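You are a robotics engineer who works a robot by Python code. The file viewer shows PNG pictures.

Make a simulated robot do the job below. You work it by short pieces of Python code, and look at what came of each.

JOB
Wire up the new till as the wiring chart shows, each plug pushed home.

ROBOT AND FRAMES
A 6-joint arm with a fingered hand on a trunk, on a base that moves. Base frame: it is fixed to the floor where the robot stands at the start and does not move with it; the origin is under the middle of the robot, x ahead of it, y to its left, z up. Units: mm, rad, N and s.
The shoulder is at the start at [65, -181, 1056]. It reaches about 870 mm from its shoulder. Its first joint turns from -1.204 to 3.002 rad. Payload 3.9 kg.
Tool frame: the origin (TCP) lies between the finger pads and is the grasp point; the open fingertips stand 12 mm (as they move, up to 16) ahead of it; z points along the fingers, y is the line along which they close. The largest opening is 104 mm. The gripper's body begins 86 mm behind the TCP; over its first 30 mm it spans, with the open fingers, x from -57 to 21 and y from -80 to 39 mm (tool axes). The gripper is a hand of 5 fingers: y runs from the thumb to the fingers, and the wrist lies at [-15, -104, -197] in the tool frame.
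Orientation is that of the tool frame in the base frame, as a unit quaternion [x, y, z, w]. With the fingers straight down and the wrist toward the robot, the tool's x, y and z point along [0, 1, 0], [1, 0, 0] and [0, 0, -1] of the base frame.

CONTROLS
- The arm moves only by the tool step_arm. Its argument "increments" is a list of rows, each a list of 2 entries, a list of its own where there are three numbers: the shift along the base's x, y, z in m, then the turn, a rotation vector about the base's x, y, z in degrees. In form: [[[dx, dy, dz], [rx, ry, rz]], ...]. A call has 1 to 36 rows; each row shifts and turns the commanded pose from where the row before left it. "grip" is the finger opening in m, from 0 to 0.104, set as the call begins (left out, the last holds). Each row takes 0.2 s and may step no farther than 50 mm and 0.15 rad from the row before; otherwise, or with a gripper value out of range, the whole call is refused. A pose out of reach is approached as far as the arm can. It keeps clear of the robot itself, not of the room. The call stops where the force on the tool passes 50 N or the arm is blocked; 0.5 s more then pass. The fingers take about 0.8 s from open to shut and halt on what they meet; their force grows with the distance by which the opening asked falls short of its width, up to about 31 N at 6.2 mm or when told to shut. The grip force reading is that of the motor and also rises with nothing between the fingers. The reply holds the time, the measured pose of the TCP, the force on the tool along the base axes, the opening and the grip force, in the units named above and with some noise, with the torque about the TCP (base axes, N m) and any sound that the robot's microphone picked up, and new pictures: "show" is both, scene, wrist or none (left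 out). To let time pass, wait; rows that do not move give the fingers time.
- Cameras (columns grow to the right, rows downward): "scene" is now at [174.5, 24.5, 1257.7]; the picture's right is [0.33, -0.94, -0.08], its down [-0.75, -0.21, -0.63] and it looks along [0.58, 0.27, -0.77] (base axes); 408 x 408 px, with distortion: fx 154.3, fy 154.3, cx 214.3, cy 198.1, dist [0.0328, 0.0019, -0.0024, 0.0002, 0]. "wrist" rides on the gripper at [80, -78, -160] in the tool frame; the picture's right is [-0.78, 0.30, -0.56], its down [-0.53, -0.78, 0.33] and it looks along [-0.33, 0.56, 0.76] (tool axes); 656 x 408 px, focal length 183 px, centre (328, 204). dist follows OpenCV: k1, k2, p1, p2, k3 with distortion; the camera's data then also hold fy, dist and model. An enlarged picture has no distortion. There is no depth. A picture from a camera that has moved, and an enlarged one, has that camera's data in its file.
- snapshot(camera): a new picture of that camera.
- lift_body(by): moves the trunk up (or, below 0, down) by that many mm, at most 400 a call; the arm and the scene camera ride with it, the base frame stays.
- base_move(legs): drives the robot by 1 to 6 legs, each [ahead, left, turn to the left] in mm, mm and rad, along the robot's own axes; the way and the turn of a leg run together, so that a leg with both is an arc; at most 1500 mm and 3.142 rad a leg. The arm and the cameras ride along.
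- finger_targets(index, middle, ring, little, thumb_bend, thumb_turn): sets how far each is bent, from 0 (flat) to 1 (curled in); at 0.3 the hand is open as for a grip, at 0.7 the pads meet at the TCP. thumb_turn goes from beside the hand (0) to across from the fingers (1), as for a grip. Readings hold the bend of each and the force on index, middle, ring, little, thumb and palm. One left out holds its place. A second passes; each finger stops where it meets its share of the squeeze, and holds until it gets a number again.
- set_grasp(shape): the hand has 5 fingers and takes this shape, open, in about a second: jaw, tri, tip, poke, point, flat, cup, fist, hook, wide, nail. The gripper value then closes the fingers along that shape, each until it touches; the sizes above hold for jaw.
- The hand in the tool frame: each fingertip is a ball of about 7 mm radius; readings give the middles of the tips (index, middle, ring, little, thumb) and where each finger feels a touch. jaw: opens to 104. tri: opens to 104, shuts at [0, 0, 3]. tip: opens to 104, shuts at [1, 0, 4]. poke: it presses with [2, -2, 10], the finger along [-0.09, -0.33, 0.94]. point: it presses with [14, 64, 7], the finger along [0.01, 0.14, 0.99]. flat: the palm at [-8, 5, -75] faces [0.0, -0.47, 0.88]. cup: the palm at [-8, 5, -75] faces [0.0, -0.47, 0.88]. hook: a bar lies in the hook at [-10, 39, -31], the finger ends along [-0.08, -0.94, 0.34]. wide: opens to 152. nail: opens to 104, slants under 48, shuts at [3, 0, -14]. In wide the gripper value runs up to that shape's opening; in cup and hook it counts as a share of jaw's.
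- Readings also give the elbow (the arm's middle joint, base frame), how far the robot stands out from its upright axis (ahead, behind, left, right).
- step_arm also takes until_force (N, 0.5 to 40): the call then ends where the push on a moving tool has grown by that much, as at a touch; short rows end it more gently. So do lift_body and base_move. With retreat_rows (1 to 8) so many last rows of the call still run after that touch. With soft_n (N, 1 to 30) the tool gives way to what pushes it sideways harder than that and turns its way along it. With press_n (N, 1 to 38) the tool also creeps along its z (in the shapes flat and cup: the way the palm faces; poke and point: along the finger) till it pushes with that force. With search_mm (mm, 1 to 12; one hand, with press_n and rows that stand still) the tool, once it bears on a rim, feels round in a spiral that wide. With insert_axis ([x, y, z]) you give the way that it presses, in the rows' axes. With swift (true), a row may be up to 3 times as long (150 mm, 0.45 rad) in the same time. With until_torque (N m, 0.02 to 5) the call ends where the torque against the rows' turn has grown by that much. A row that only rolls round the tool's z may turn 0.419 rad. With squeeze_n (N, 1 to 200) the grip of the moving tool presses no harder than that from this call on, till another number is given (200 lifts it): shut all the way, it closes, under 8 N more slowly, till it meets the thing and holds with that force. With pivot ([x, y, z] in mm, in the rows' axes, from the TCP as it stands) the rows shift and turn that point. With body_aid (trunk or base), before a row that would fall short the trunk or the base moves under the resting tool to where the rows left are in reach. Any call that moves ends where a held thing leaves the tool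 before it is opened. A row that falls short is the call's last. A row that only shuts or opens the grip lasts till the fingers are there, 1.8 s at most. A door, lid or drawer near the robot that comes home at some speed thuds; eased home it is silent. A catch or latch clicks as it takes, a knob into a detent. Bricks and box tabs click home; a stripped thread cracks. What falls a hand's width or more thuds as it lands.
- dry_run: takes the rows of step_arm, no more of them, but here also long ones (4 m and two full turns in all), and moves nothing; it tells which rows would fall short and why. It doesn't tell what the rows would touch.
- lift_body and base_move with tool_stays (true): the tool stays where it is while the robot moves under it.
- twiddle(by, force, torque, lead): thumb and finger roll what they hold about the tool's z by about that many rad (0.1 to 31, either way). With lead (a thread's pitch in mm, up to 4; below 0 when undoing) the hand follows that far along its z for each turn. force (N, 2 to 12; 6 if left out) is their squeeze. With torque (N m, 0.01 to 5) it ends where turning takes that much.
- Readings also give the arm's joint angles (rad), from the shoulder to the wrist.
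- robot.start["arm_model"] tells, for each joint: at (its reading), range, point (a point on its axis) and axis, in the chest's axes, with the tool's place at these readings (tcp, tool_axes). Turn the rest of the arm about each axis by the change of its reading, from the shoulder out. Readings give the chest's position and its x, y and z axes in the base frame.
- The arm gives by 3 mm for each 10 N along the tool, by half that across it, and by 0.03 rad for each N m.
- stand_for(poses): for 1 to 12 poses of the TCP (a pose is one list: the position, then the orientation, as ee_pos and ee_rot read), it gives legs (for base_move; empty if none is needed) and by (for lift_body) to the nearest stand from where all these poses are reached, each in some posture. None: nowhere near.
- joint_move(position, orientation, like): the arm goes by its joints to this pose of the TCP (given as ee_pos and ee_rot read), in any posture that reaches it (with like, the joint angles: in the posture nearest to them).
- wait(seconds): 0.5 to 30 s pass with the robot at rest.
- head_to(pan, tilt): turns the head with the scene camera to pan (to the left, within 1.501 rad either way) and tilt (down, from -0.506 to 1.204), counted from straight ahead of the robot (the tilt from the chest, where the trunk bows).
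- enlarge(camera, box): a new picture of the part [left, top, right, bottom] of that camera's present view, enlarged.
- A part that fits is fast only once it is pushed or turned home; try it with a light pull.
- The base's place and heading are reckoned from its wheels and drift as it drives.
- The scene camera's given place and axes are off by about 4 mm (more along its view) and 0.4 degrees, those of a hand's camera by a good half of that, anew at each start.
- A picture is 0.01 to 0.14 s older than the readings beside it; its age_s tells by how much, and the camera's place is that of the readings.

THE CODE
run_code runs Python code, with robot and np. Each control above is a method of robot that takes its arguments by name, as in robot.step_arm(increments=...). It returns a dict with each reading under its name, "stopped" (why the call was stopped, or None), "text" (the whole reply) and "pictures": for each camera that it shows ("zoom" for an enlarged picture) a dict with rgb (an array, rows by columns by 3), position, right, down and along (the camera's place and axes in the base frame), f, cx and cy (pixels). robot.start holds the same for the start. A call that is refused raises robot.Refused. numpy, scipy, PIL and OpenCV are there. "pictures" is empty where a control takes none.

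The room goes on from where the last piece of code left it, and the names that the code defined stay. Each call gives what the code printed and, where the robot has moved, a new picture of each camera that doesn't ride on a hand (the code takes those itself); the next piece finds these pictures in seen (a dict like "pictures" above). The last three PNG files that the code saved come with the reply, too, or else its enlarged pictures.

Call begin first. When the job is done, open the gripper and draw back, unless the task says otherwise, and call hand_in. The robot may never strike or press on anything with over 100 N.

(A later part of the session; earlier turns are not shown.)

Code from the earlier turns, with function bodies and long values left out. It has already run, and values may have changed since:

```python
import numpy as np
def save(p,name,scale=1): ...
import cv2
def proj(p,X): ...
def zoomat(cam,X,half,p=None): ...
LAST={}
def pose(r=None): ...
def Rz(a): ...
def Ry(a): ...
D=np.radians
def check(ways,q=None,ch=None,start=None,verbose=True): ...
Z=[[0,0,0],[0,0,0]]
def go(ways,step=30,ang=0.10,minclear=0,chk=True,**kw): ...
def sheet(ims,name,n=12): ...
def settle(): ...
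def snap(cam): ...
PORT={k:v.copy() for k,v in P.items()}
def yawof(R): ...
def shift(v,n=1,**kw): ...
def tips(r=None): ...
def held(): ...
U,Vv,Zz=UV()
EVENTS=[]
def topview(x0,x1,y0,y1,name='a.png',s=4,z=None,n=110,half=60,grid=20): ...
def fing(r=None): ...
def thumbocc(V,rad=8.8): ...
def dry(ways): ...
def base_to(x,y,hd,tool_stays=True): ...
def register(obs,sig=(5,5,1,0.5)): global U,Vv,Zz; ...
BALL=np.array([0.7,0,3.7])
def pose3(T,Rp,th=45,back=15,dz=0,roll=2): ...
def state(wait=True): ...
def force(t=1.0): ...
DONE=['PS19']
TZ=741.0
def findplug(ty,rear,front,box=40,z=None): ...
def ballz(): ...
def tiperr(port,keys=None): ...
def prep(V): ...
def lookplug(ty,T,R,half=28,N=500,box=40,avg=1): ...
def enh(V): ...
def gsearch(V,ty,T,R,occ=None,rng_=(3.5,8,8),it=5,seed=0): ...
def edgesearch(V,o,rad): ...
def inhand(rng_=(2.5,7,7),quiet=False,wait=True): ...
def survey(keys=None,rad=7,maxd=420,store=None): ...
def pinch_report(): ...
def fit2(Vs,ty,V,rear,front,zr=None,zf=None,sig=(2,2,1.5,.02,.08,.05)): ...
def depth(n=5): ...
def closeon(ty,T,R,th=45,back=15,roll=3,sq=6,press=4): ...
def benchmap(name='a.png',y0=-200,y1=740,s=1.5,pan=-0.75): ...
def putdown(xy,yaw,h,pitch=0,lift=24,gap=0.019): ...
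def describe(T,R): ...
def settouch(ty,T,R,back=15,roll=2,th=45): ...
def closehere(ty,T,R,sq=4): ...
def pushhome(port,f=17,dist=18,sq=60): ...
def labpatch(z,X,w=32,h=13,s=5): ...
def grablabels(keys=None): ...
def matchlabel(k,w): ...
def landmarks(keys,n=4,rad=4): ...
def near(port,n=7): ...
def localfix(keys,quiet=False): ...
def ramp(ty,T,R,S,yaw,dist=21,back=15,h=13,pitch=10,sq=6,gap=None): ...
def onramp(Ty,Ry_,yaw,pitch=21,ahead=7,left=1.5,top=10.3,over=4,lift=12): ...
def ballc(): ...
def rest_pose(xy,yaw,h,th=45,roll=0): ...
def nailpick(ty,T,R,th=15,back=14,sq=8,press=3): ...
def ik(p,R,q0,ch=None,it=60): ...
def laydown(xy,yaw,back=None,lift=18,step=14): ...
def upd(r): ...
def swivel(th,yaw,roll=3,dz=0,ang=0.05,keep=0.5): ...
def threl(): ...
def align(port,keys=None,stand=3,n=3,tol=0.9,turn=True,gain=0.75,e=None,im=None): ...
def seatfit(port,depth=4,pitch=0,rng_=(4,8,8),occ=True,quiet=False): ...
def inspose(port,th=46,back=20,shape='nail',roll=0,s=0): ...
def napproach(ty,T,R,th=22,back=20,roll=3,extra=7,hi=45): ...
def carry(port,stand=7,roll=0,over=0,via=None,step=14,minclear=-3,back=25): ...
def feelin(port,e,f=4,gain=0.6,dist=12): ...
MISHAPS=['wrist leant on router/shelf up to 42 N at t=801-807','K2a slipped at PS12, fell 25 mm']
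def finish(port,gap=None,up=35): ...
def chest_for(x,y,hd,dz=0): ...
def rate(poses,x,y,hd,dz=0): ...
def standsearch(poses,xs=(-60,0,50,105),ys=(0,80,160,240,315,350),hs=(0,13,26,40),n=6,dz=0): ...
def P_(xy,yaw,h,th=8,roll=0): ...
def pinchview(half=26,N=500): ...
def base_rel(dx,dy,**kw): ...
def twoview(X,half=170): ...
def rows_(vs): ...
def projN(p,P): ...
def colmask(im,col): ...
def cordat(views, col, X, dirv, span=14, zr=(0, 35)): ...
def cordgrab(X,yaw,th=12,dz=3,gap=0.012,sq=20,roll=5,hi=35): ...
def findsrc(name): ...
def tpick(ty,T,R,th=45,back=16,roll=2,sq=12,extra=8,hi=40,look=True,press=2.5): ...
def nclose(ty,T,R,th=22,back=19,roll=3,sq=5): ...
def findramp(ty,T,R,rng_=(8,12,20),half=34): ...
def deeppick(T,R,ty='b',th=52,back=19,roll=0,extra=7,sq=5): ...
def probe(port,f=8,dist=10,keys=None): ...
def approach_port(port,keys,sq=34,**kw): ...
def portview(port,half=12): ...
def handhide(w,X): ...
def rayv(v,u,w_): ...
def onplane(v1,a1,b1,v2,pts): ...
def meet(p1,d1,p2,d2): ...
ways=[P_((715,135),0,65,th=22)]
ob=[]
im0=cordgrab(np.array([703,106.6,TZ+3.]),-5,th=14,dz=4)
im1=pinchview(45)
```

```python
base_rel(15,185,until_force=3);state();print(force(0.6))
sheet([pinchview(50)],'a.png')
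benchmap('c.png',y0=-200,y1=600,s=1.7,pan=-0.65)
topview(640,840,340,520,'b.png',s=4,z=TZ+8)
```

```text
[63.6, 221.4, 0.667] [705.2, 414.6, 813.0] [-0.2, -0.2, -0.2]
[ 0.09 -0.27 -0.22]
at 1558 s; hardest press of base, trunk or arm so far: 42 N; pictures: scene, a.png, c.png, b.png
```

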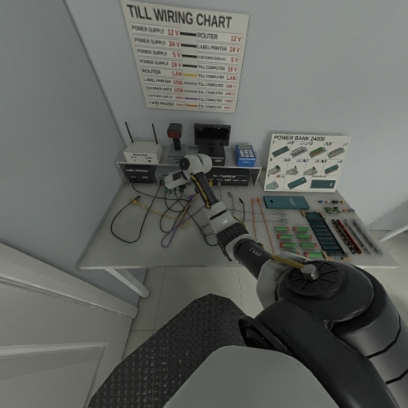

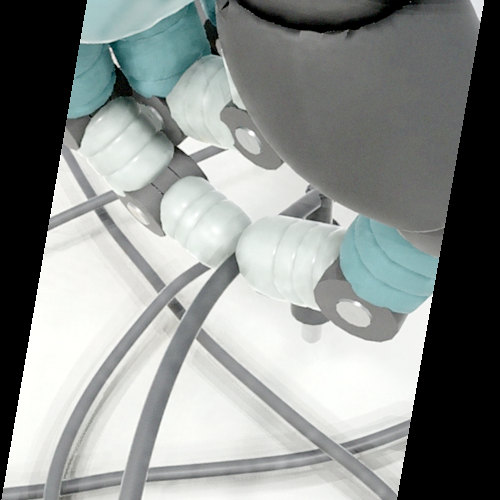

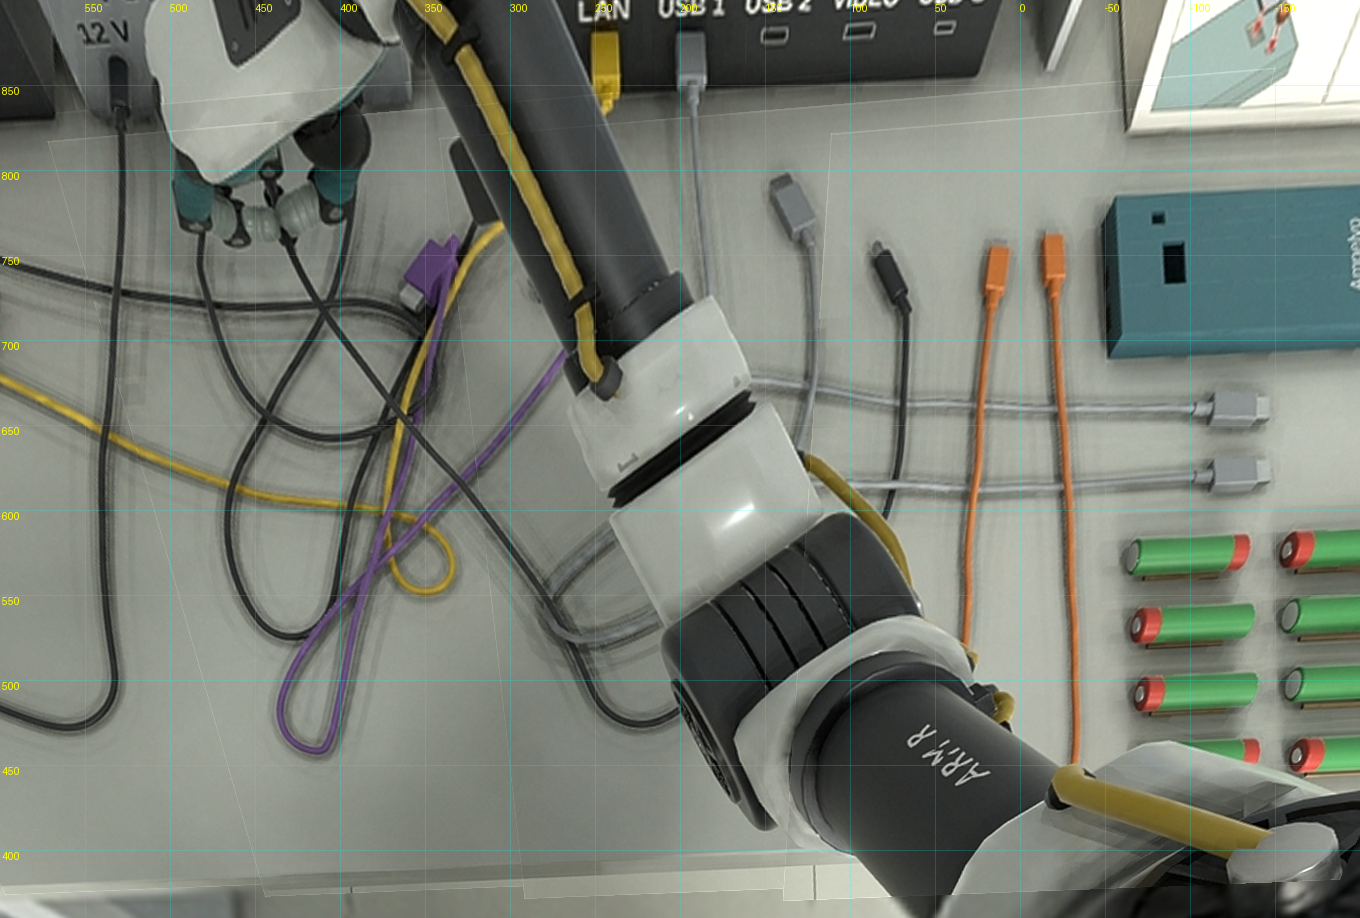

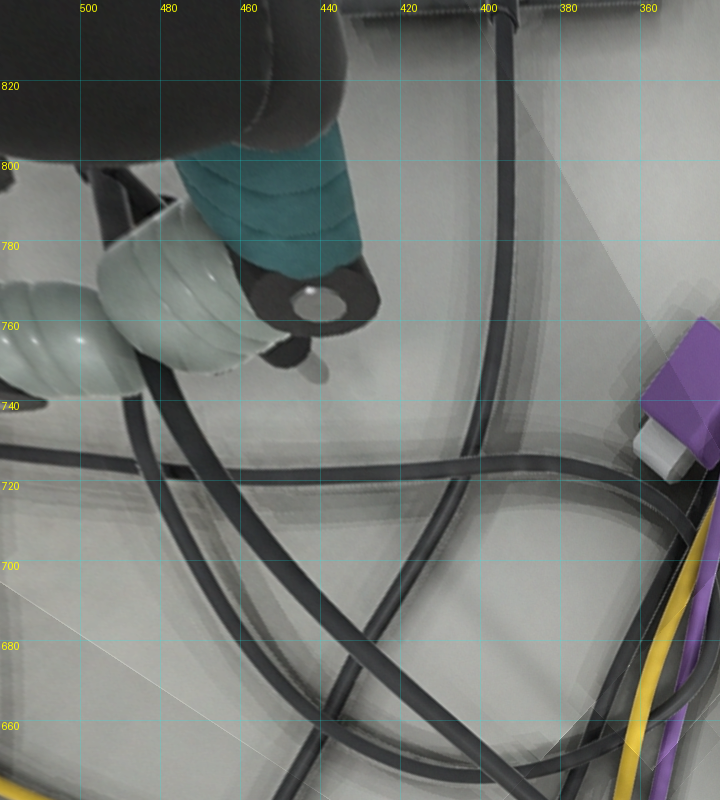

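```python
def setdown(ne,yaw,top,ahead=22,L=44,th=20,hi=75,hyaw=None):
    a=np.array([np.cos(D(yaw)),np.sin(D(yaw))]);he=np.array(ne,float)-a*ahead;hy=yaw if hyaw is None else hyaw
    ways=[P_(he+a*31,hy,hi,th=th,roll=5),P_(he+a*31,hy,L+8,th=th,roll=5),P_(he+a*14,hy,L+3,th=th,roll=5),P_(he,hy,L-6,th=th,roll=5),P_(he,hy,top+12,th=th,roll=5)]
    t=dry(ways).split('\n')[0]
    if 'every row' not in t: raise RuntimeError(t)
    go(ways[:1],step=14,minclear=3,until_force=3);go(ways[1:],step=6,minclear=3,until_force=2.5);state();im=pinchview(50)
    shift([0,0,-3],3,until_force=1.5);upd(robot.step_arm(increments=[Z]*3,grip=0.012));shift([0,0,20],2)
    return im
im=setdown((731,420),27,9.5,th=26)
upd(robot.set_grasp(shape='tip'));upd(robot.step_arm(increments=[Z]*2,grip=0.0175))
go([P_((735,440),20,62,th=30)],minclear=5);settle();state()
T,R,im2=findramp('b',np.array([762,436,TZ+5.2]),Rz(D(27))@Ry(D(10)),rng_=(7,8,16),half=36)
sheet([im,im2],'a.png');topview(680,810,370,490,'b.png',s=5,z=TZ+8)
```

```text
score 0.85 [ -7.5  -1.6   1.1 -15.8   0. ]
plug [760.87 436.46 746.11] ypr [11.11 10.52 -2.85] axis height front/mid/rear [5.1, 7.9, 9.8]
at 1572 s; hardest press of base, trunk or arm so far: 42 N; pictures: scene, a.png, b.png
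```

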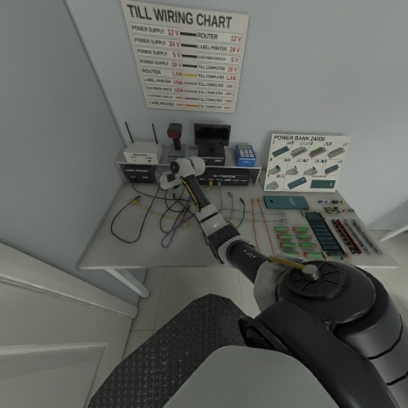

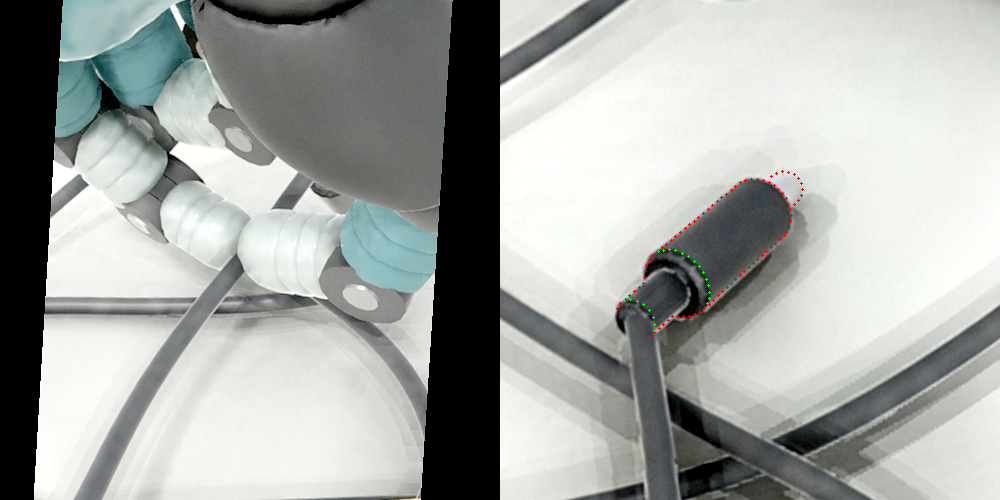

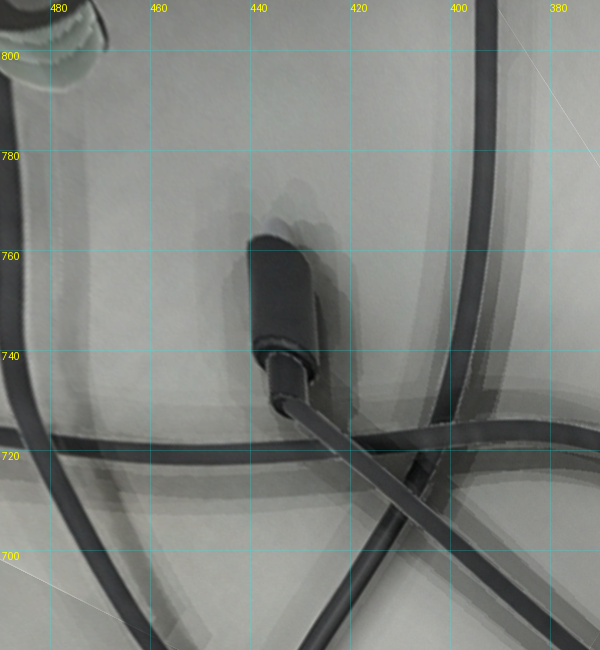

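```python
ob=[];survey(keys=[k for k in PORT if k not in DONE],store=ob,maxd=480,rad=9);ob+=[(k,m,uv) for k,X,m,uv in landmarks(['PS19','PS24','PS12','T19'],n=4) for k in [k.strip('*')] if False]
print([o[0] for o in ob]);localfix(['PS5','PS19','PS24','PS12','T19','PUSB'])
src=findsrc('deeppick')[-1][1].replace('TZ+max(hz-1.5,4)','TZ+max(hz-3.0,4)');exec(src)
ims,d=deeppick(T,R,back=19.5)
sheet(ims,'a.png')
```

```text
['PS5']
  local ['PS5', 'PS19*'] [-0.63 -1.03 -0.95] rms 0.38
score 0.74 plug [762.9  437.15 747.02] ypr [10.11  9.27 -3.06] axis height front/mid/rear [6.0, 8.4, 10.2]
before descent [-21.23  -1.22   5.02]
balls [8.2, 9.9] axis h 9.2
t 1579.7 gap 8.5 gf 2.9 ff [5.1, 0.0, 0.0, 0.0, 3.3, 0.1] tips [[0.7, 11.9, 3.7], [0.0, -10.0, 3.5]] touch [1.8, 8.4, 8.0] [0.2, -5.5, 2.4]
touch [[2.0, 8.8, 6.8], [0.9, -5.2, 3.8]] depth [2.48 1.59] mean 2.04 gf 4.4
in hand: score 0.55 pinch [-18.28  -0.22  -0.62] ypr [11.8   5.9  -2.89] moved [-0.2  0.7 -3.6  2.2  0. ]
threl 48.63052127707129
at 1581 s; hardest press of base, trunk or arm so far: 42 N; pictures: scene, a.png
```

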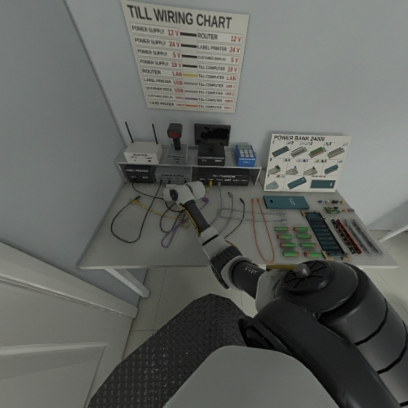

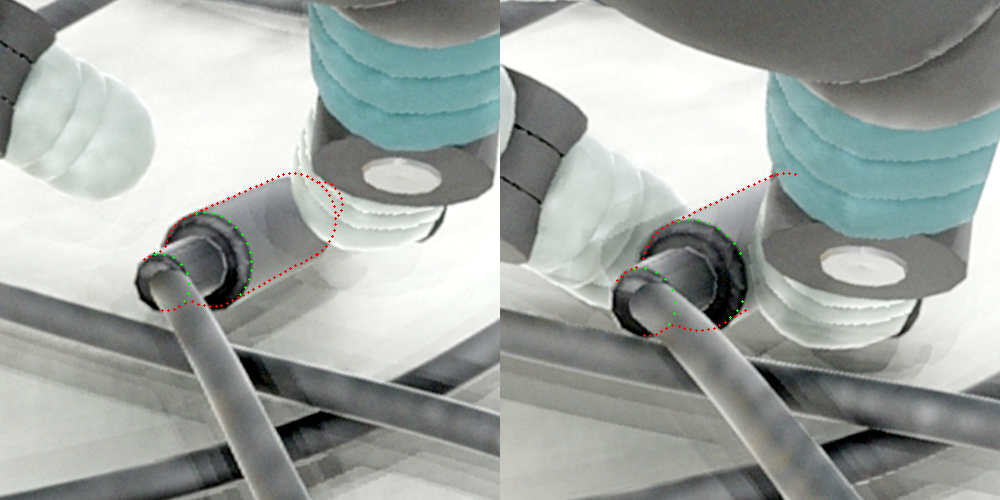

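```python
shift([0,0,4],1,hold=1);depth(3);im1,V=inhand(rng_=(3,6,8));print('threl',threl())
sheet([im1],'a.png')
```

```text
touch [[0.6, 5.9, 5.1], [1.1, -5.1, 4.1]] depth [0.43 1.89] mean 1.16 gf 2.8
in hand: score 0.64 pinch [-17.48  -0.26  -0.75] ypr [12.92  7.54 -3.14] moved [0.6 0.3 1.6 1.3 0. ]
threl 50.28131142503275
at 1584 s; hardest press of base, trunk or arm so far: 42 N; pictures: scene, a.png
```

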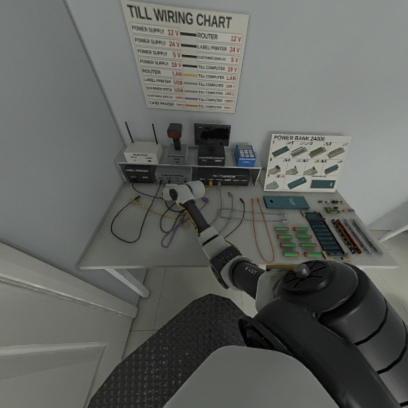

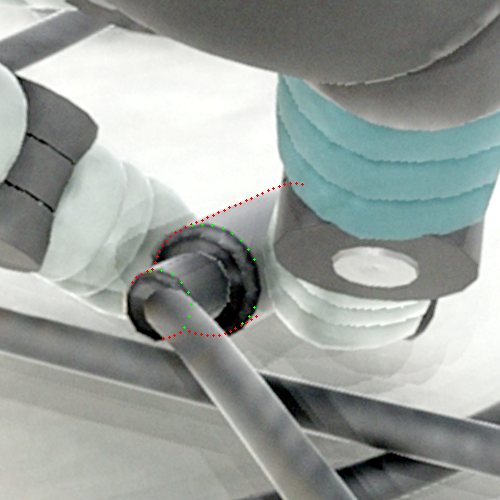

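```python
def repinch(back=19.5,th=52,roll=0,gap=0.0165,ty='b'):
    shift([0,0,-6],6,until_force=1.2);state(False);T,R=held()
    upd(robot.step_arm(increments=[Z]*2,grip=gap));shift([0,0,3],1,hold=1);state()
    V=lookplug(ty,T,R);V['pol']=False;oc=thumbocc(V);T,R,sc,b=gsearch(V,ty,T,R,oc,(3,5,5));describe(T,R)
    R=Rz(D(yawof(R)))@Ry(np.arcsin(-R[2,0]))
    pg,Rg=pose3(T,R,th=th,back=back,dz=0,roll=roll);p,Rm=pose();c=p+Rm@BALL;c2=pg+Rg@BALL;c2[2]=c[2]
    go((c2-Rg@BALL-Rg[:,1]*tips().mean(0)[1],Rg),chk=False,step=4);shift([0,0,-7],10,until_force=1.5);state();print('balls',ballz())
    closehere(ty,T,R,sq=5);shift([0,0,4],1,hold=1);d=depth(3);im1,V=inhand(rng_=(3,6,8));print('threl',threl());return im1,d
im1,d=repinch(roll=4)
sheet([im1],'a.png')
```

```text
>> 1585.4 stopped in row 4: the force on the tool changed by as much as was asked; the commanded pos {}
plug [759.3  440.56 746.6 ] ypr [13.3   8.43 -3.09] axis height front/mid/rear [5.6, 7.8, 9.4]
  >> 1591.2 stopped in row 10: the force on the tool changed by as much as was asked; the commanded po {}
balls [6.6, 7.3]
t 1593.0 gap 8.5 gf 2.6 ff [2.3, 0.0, 0.1, 0.0, 2.3, 0.0] tips [[0.4, 9.9, 4.1], [0.6, -12.7, 2.7]] touch [1.3, 4.0, 3.8] [1.0, -7.7, 3.9]
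touch [[0.7, 4.1, 3.7], [1.1, -6.8, 3.7]] depth [-0.39  1.65] mean 0.63 gf 3.1
in hand: score 0.59 pinch [-19.76   0.04  -0.2 ] ypr [11.87  7.16 -0.23] moved [-0.4  1.4 -1.5 -1.5  0. ]
threl 50.81628277518186
at 1596 s; hardest press of base, trunk or arm so far: 42 N; pictures: scene, a.png
```

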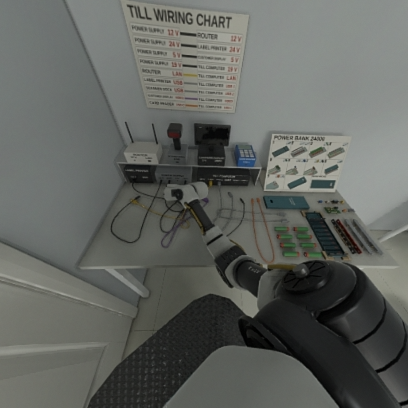

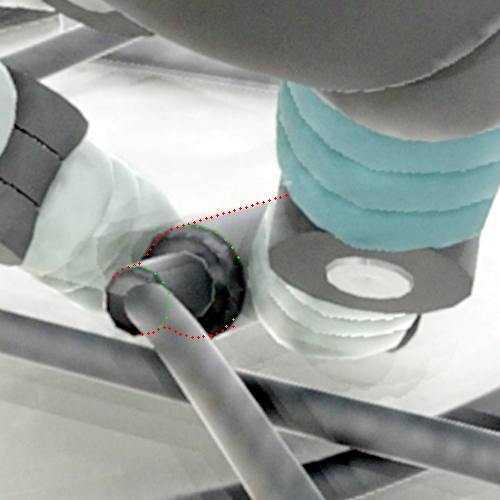

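```python
upd(robot.step_arm(increments=[Z]*2,grip=0.0,squeeze_n=20));d=depth(4)
if d<1.3:
    shift([0,0,14],2)
    KS=['PS19','PS24','PS12','T19','SUSB','PUSB']
    im2,e=approach_port('PS5',KS,sq=22,roll=-2);depth(2)
    sheet([im2],'a.png')
```

```text
touch [[2.2, 4.1, 3.9], [1.3, -7.2, 3.0]] depth [0.84 1.38] mean 1.11 gf 9.5
t 1601.3 gap 9.2 gf 8.8 ff [7.8, 0.0, 0.0, 0.0, 7.8, 0.0] tips [[0.9, 8.1, 2.9], [-0.1, -11.9, 3.1]] touch [2.0, 3.9, 4.0] [1.8, -7.2, 3.5]
in hand: score 0.68 pinch [-19.08   0.01   0.15] ypr [ 3.15  0.52 -5.67] moved [0.4 0.5 0.4 1.3 0. ]
in hand: score 0.71 pinch [-18.83   0.04   0.12] ypr [ 3.44  0.69 -5.75] moved [-0.1  0.   0.2  1.   0. ]
  local ['PS19*', 'PUSB'] [-1.57 -1.51 -0.21] rms 0.51
  tip error [-7.88  0.9  -2.95]
threl 51.21279006356894
in hand: score 0.71 pinch [-18.71   0.06   0.12] ypr [ 3.78  0.72 -5.74] moved [-0.   0.   0.3  0.6  0. ]
  local ['PS19*', 'PUSB'] [-1.72 -1.52 -1.48] rms 0.46
  tip error [-2.04  0.62  0.86]
in hand: score 0.66 pinch [-18.53   0.11   0.12] ypr [ 3.9   0.87 -5.81] moved [-0.1  0.   0.5  0.7  0. ]
in hand: score 0.65 pinch [-18.7    0.16   0.09] ypr [ 3.4   0.61 -5.72] moved [-0.  -0.   0.  -0.4  0. ]
  local ['PS19*', 'PUSB'] [-0.94 -1.55  0.12] rms 0.27
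  tip error [-2.89  0.25 -0.14]
t 1605.3 gap 7.4 gf 10.1 ff [8.2, 0.0, 0.0, 0.1, 8.2, 0.1] tips [[0.6, 7.8, 4.2], [-0.1, -11.9, 3.1]] touch [2.5, 3.6, 3.9] [1.8, -7.6, 4.2]
touch [[1.4, 4.4, 4.2], [1.2, -7.1, 3.7]] depth [0.43 1.73] mean 1.08 gf 9.9
at 1606 s; hardest press of base, trunk or arm so far: 42 N; pictures: scene, a.png
```

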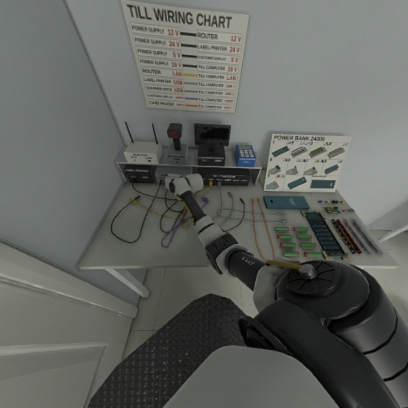

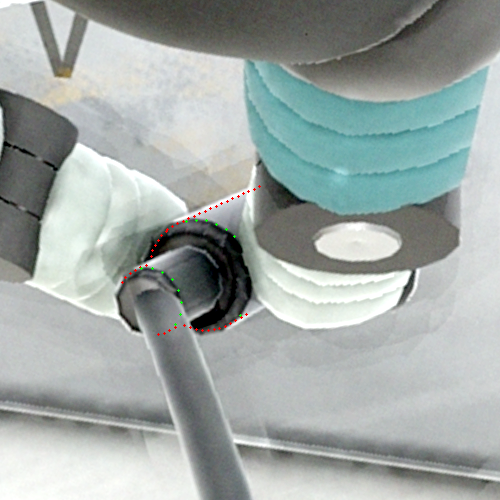

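```python
upd(robot.step_arm(increments=[Z],grip=0.0,squeeze_n=30))
im1,e=feelin('PS5',e,f=3,gain=0.6);fing()
sheet([im1],'a.png')
```

```text
>> 1610.5 stopped in row 11: the force on the tool changed by as much as was asked; the commanded po {}
  moved [ 6.56 -1.28 -1.11] -> depth by hand 3.7 force [-0.66 -1.41  0.55] base [-0.08  0.22 -0.16]
in hand: score 0.41 pinch [-18.73  -0.19   1.71] ypr [-1.81 -4.96 -5.62] moved [-1.4  2.4 -4.9 -7.5  0. ]
in hand: score 0.45 pinch [-18.56  -0.19   1.71] ypr [-1.57 -4.51 -5.81] moved [-0.1  0.   1.1  0.3  0. ]
  local ['PS19*', 'PUSB'] [-0.33 -0.5   0.39] rms 0.22
  tip error [ 0.54 -1.44 -0.04]
t 1611.7 gap 5.2 gf 13.6 ff [18.2, 0.0, 0.1, 0.0, 20.0, 0.1] tips [[2.0, 5.8, 2.7], [0.2, -8.7, 2.4]] touch [2.0, 4.7, 2.7] [1.8, -4.6, 4.4]
at 1612 s; hardest press of base, trunk or arm so far: 42 N; pictures: scene, a.png
```

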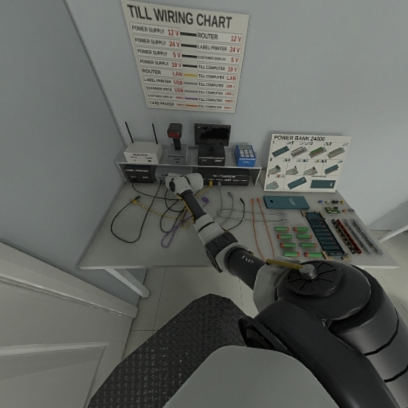

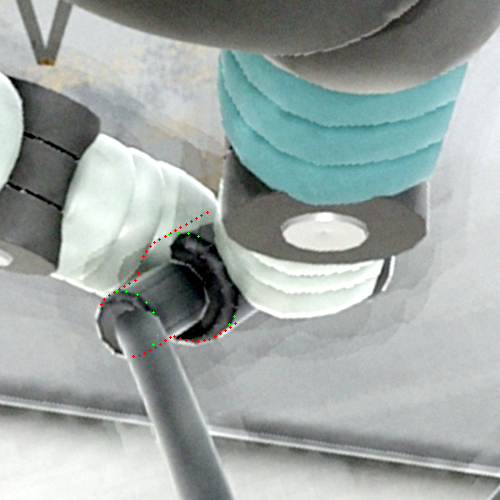

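```python
n0=len(EVENTS)
r=upd(robot.step_arm(increments=rows_([-Vv*1.2+Zz*1.2+U*1.0]+[U*1.1]*15),until_force=15));print(r['wrist_force']);fing()
im1,e=tiperr('PS5',KS);print(LAST['mean force'])
T0,R0,im2=seatfit('PS5',5,-3,rng_=(4,8,8))
sheet([im1,im2],'a.png')
```

```text
>> 1613.0 stopped in row 5: the held thing left the tool; the commanded pose is now the measured one {}
[-0.1, 0.4, -0.1]
t 1613.0 gap 0.0 gf 13.9 ff [0.0, 0.1, 0.0, 0.1, 0.1, 0.0] tips [[0.3, 6.4, 5.8], [-0.1, -6.9, 4.4]] touch None None
in hand: score 0.14 pinch [-19.3    0.36   5.84] ypr [ 8.2  -4.88 -6.76] moved [ 2.   1.4 -4.   8.3  0. ]
in hand: score 0.15 pinch [-21.37   0.36   6.06] ypr [ 6.9 -8.6 -6.6] moved [ 0.9 -0.2 -2.8 -1.   0. ]
  local ['PS19*', 'PUSB'] [-0.49 -1.92  0.8 ] rms 0.61
  tip error [8.57 2.05 2.66]
[-0.31, 0.41, 0.19]
seat 0.16 ypr [-3.15 -4.6   0.39] tip [21.78 -0.   -1.87] pinch [-34.53  -5.79  10.75]
at 1617 s; hardest press of base, trunk or arm so far: 42 N; pictures: scene, a.png
```

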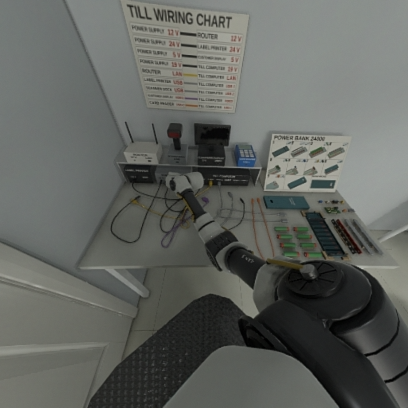

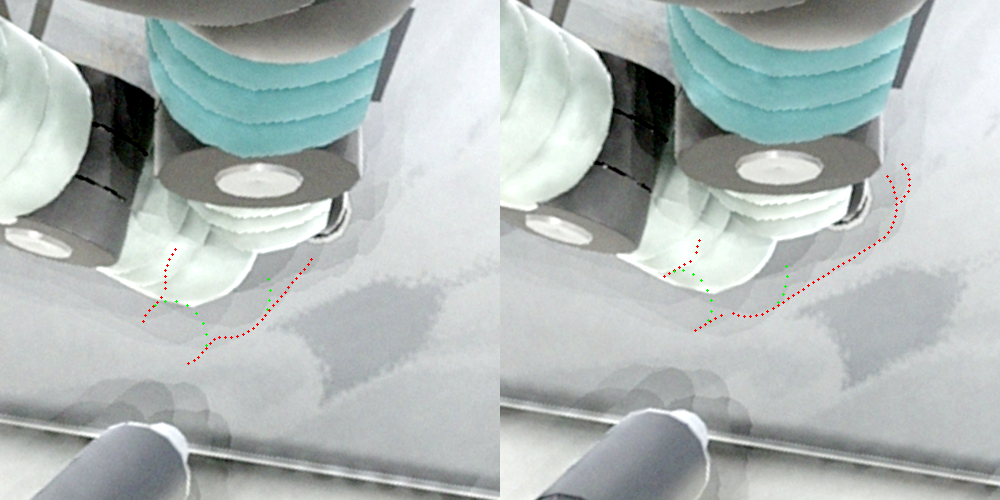

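```python
MISHAPS.append('K4a slipped at PS5, fell 25 mm')
p,Rm=pose();upd(robot.step_arm(increments=[Z],grip=0.0175));go([(p-U*25+Zz*25,Rm),P_((765,440),5,62,th=38)],minclear=-3);settle();state()
T,R,im2=findramp('b',np.array([828,430,TZ+5.2]),Rz(D(5))@Ry(D(10)),rng_=(7,10,18),half=36)
sheet([im2],'a.png');topview(680,860,350,510,'b.png',s=4.5,z=TZ+10)
```

```text
score 0.40 [-4.7 -2.9 10.6 12.5  0. ]
plug [821.5  438.68 746.44] ypr [19.79 22.98  4.07] axis height front/mid/rear [5.4, 11.3, 15.5]
at 1622 s; hardest press of base, trunk or arm so far: 42 N; pictures: scene, a.png, b.png
```

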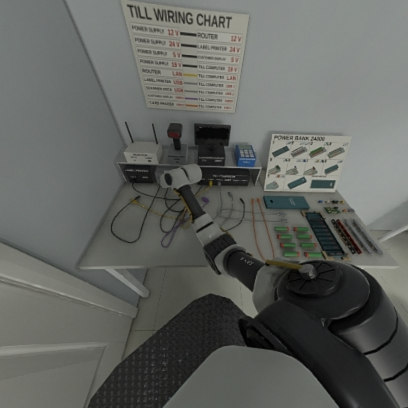

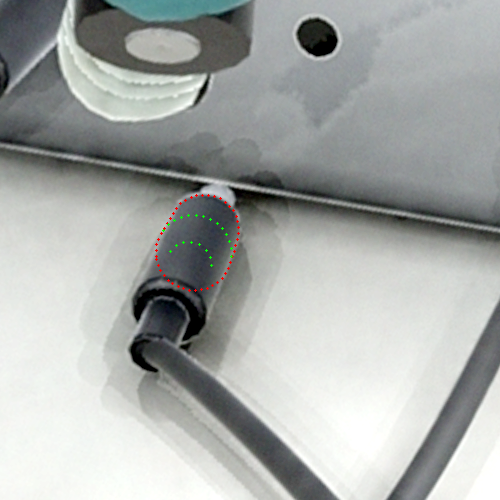

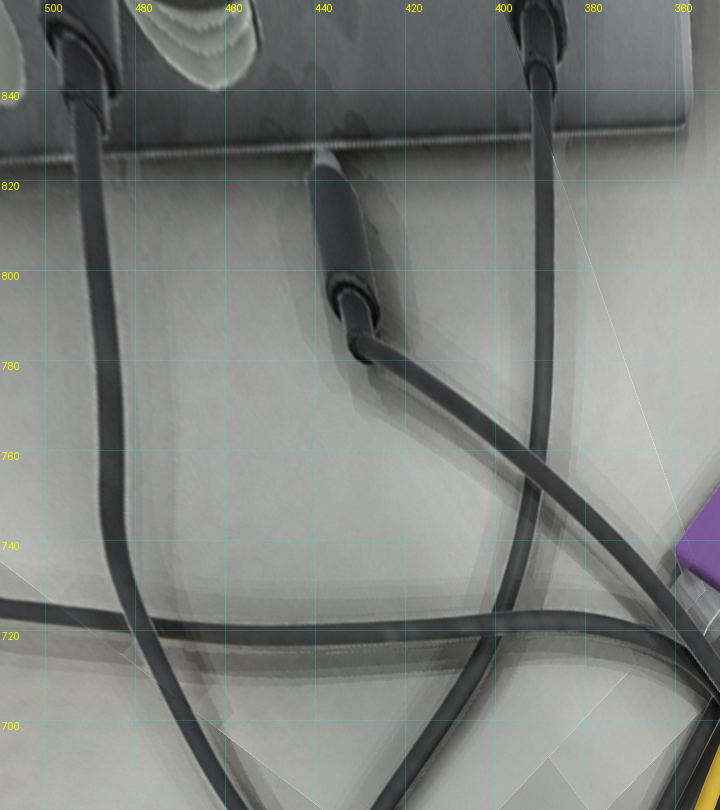

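```python
T,R,im2=findramp('b',np.array([826,439,TZ+5.2]),Rz(D(11))@Ry(D(4)),rng_=(5,6,6),half=30)
sheet([im2],'a.png')
```

```text
score 0.73 [-1.2  2.4 -3.3  0.1  0. ]
plug [823.65 439.19 746.33] ypr [10.91  0.47  0.  ] axis height front/mid/rear [5.3, 5.5, 5.5]
at 1622 s; hardest press of base, trunk or arm so far: 42 N; pictures: a.png
```

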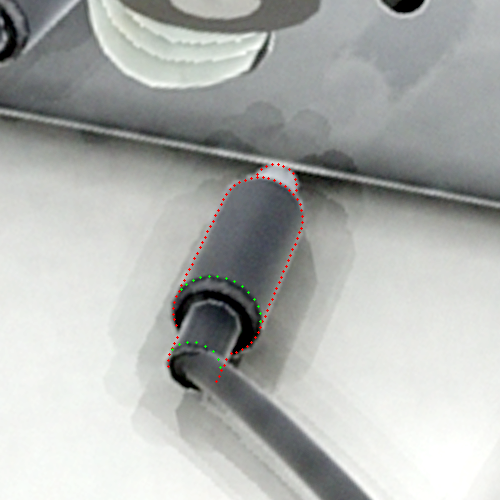

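```python
X=np.array([777,416,TZ+8.]);v1=zoomat('wrist',X,36)
go([P_((760,385),35,60,th=34)],minclear=3);settle();state();v2=zoomat('wrist',X,36)
for yw,th in ((50,34),(40,32),(35,30)):
    pa,Ra=rest_pose(X[:2],yw,12,th=th,roll=5);print(yw,th,check([(pa+[0,0,30],Ra),(pa,Ra)],verbose=False))
def mark(v,Xs):
    im=np.clip(v['rgb']*1.7,0,255).astype(np.uint8).copy()
    for X_ in Xs: u,w_=proj(v,X_);cv2.circle(im,(int(u),int(w_)),4,(255,0,0),1)
    return im
sheet([mark(v1,[X]),mark(v2,[X])],'a.png')
```

```text
50 34 None
40 32 ((19.8, 'hand8', 'table'), np.float64(0.5670942526363532), array([ 1.04,  0.33,  0.  ,  0.64,  1.07, -1.37, -2.11]))
35 30 ((20.2, 'hand8', 'table'), np.float64(0.5811368720120544), array([ 0.97,  0.32,  0.  ,  0.77,  1.03, -1.35, -1.96]))
at 1625 s; hardest press of base, trunk or arm so far: 42 N; pictures: scene, a.png
```

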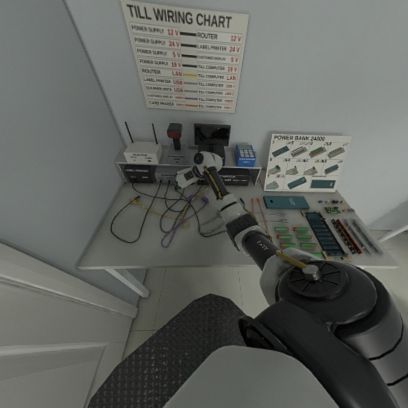

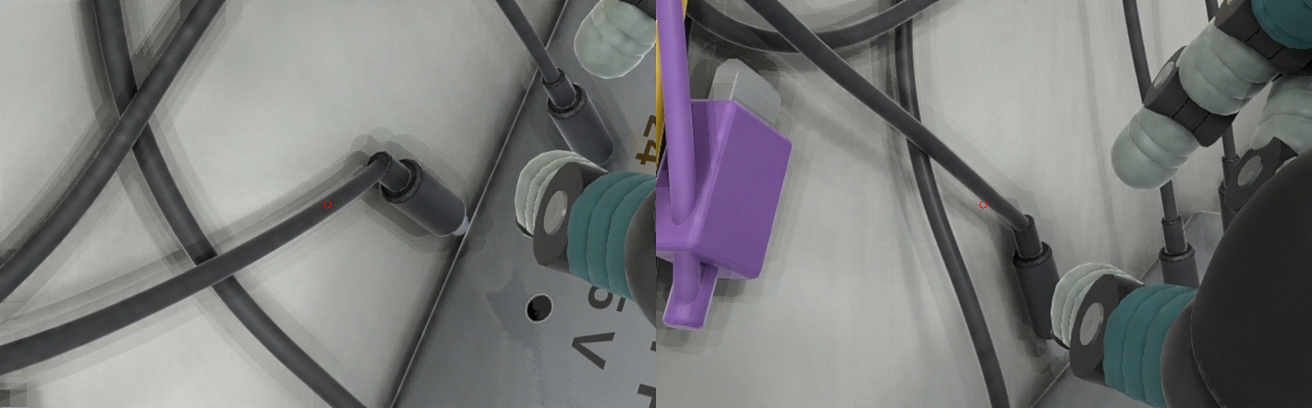

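```python
L=onplane(v2,(290,160),(350,208),v1,[(300,221),(327,204),(350,188)]);print(L,L[:,2]-TZ)
Xc=L[1]
assert 3<Xc[2]-TZ<18 and np.linalg.norm(Xc[:2]-X[:2])<9
im0=cordgrab(Xc,38,th=31,dz=4,hi=30)
go([P_((760,405),35,45,th=28,roll=5),P_((735,385),25,85,th=26,roll=5),P_((740,300),0,85,th=26,roll=5)],step=14,minclear=3,until_force=3);state()
Tv,Rv,im2=findplug('v',(722,255),(734,279))
sheet([im0,pinchview(50),cv2.resize(im2,(500,500))],'a.png')
```

```text
[[766.52 407.18 753.47]
 [773.09 414.33 751.89]
 [779.4  421.39 750.06]] [12.47 10.89  9.06]
t 1634.7 gap 0.0 gf 20.5 ff [0.0, 0.0, 0.0, 0.0, 0.0, 0.1] tips [[4.4, 2.4, -12.8], [3.4, -4.7, -13.9]] touch None None
plug [737.5  279.08 746.73] yaw 61.4 [ 2.17 -2.4   0.11 -0.   -0.02 -0.03]
at 1644 s; hardest press of base, trunk or arm so far: 42 N; pictures: scene, a.png
```

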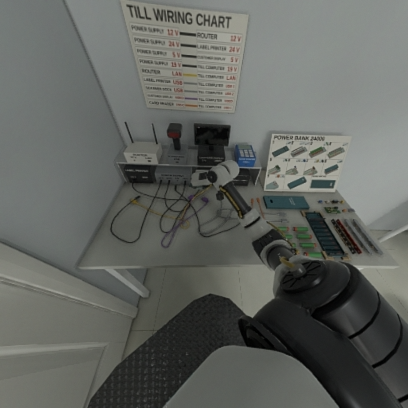

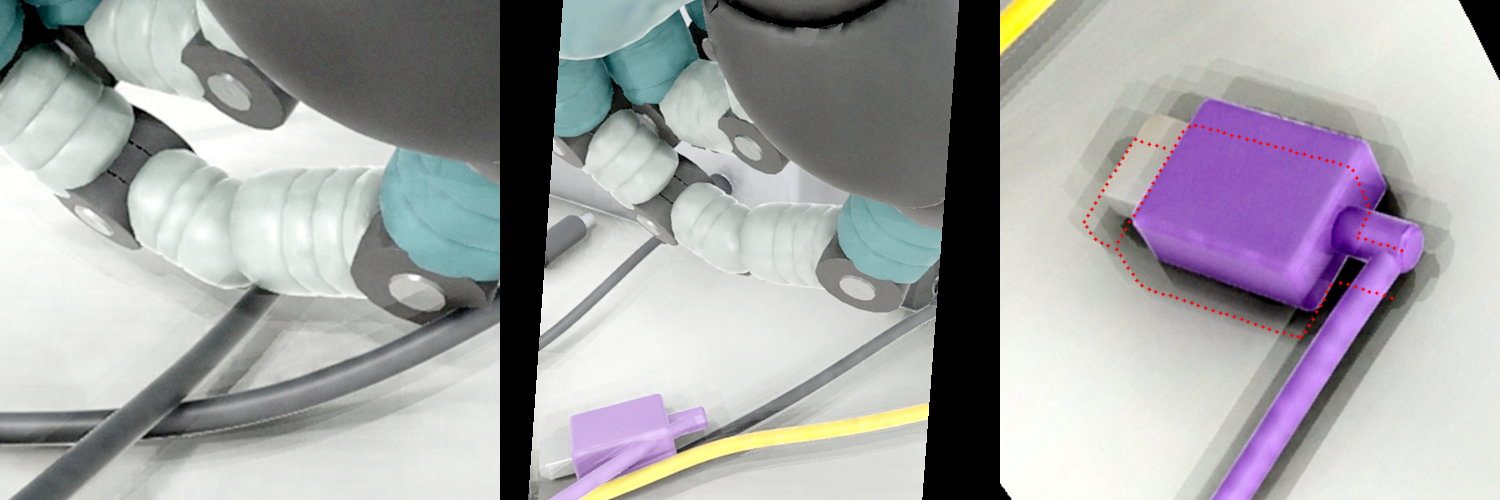

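```python
upd(robot.step_arm(increments=[Z],grip=0.012))
go([P_((760,385),35,60,th=34)],minclear=3);settle();state();v2=zoomat('wrist',X,36)
sheet([mark(v2,[Xc,L[0],L[2]])],'b.png')
im0=cordgrab(Xc,38,th=28,dz=0.5,hi=30);sep=np.diff(tips()[::-1,1])[0];print('sep',sep)
shift([-3,-3,14],2,hold=1);state()
sheet([im0,pinchview(40)],'a.png')
```

```text
Traceback (most recent call last):
  File "code253", line 5, in <module>
    im0=cordgrab(Xc,38,th=28,dz=0.5,hi=30);sep=np.diff(tips()[::-1,1])[0];print('sep',sep)
  File "code186", line 7, in cordgrab
    if 'every row' not in t: raise RuntimeError(t)
                             ^^^^^^^^^^^^^^^^^^^^^
RuntimeError: would fall short: row 2 (row 2: the arm is stretched; short by 11.0 mm and 0.0 rad; the last pose is in reach with the trunk moved by -100.0 mm; with body_aid the robot looks for a place from which the rows are in reach)
at 1650 s; hardest press of base, trunk or arm so far: 42 N; pictures: scene, b.png
```

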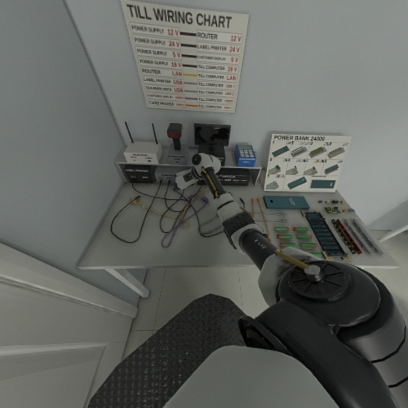

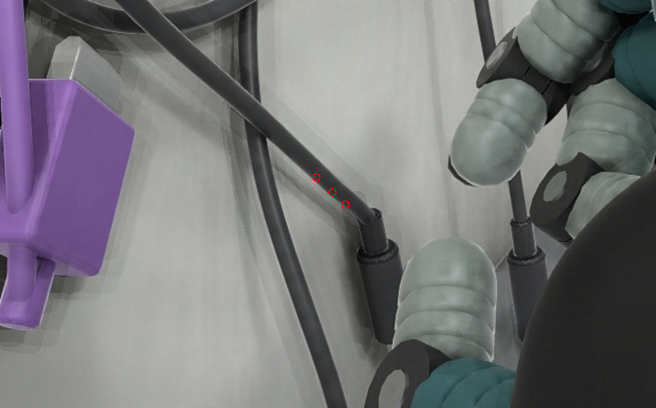

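```python
base_rel(30,25,tool_stays=True);state()
v2=zoomat('wrist',X,36);sheet([mark(v2,[Xc,L[0],L[2]])],'b.png')
im0=cordgrab(Xc,38,th=28,dz=1,hi=30);sep=np.diff(tips()[::-1,1])[0];print('sep',sep,ballz())
shift([-3,-3,14],2,hold=1);state()
sheet([im0,pinchview(40)],'a.png')
```

```text
[96.1, 245.8, 0.664] [768.5, 390.5, 788.6] [0.5, -0.1, -0.6]
t 1658.8 gap 0.0 gf 20.1 ff [0.0, 0.1, 0.1, 0.1, 0.0, 0.1] tips [[3.9, 3.2, -12.9], [2.0, -8.0, -14.0]] touch None None
sep 11.2 [9.6, 10.4]
at 1660 s; hardest press of base, trunk or arm so far: 42 N; pictures: scene, b.png, a.png
```

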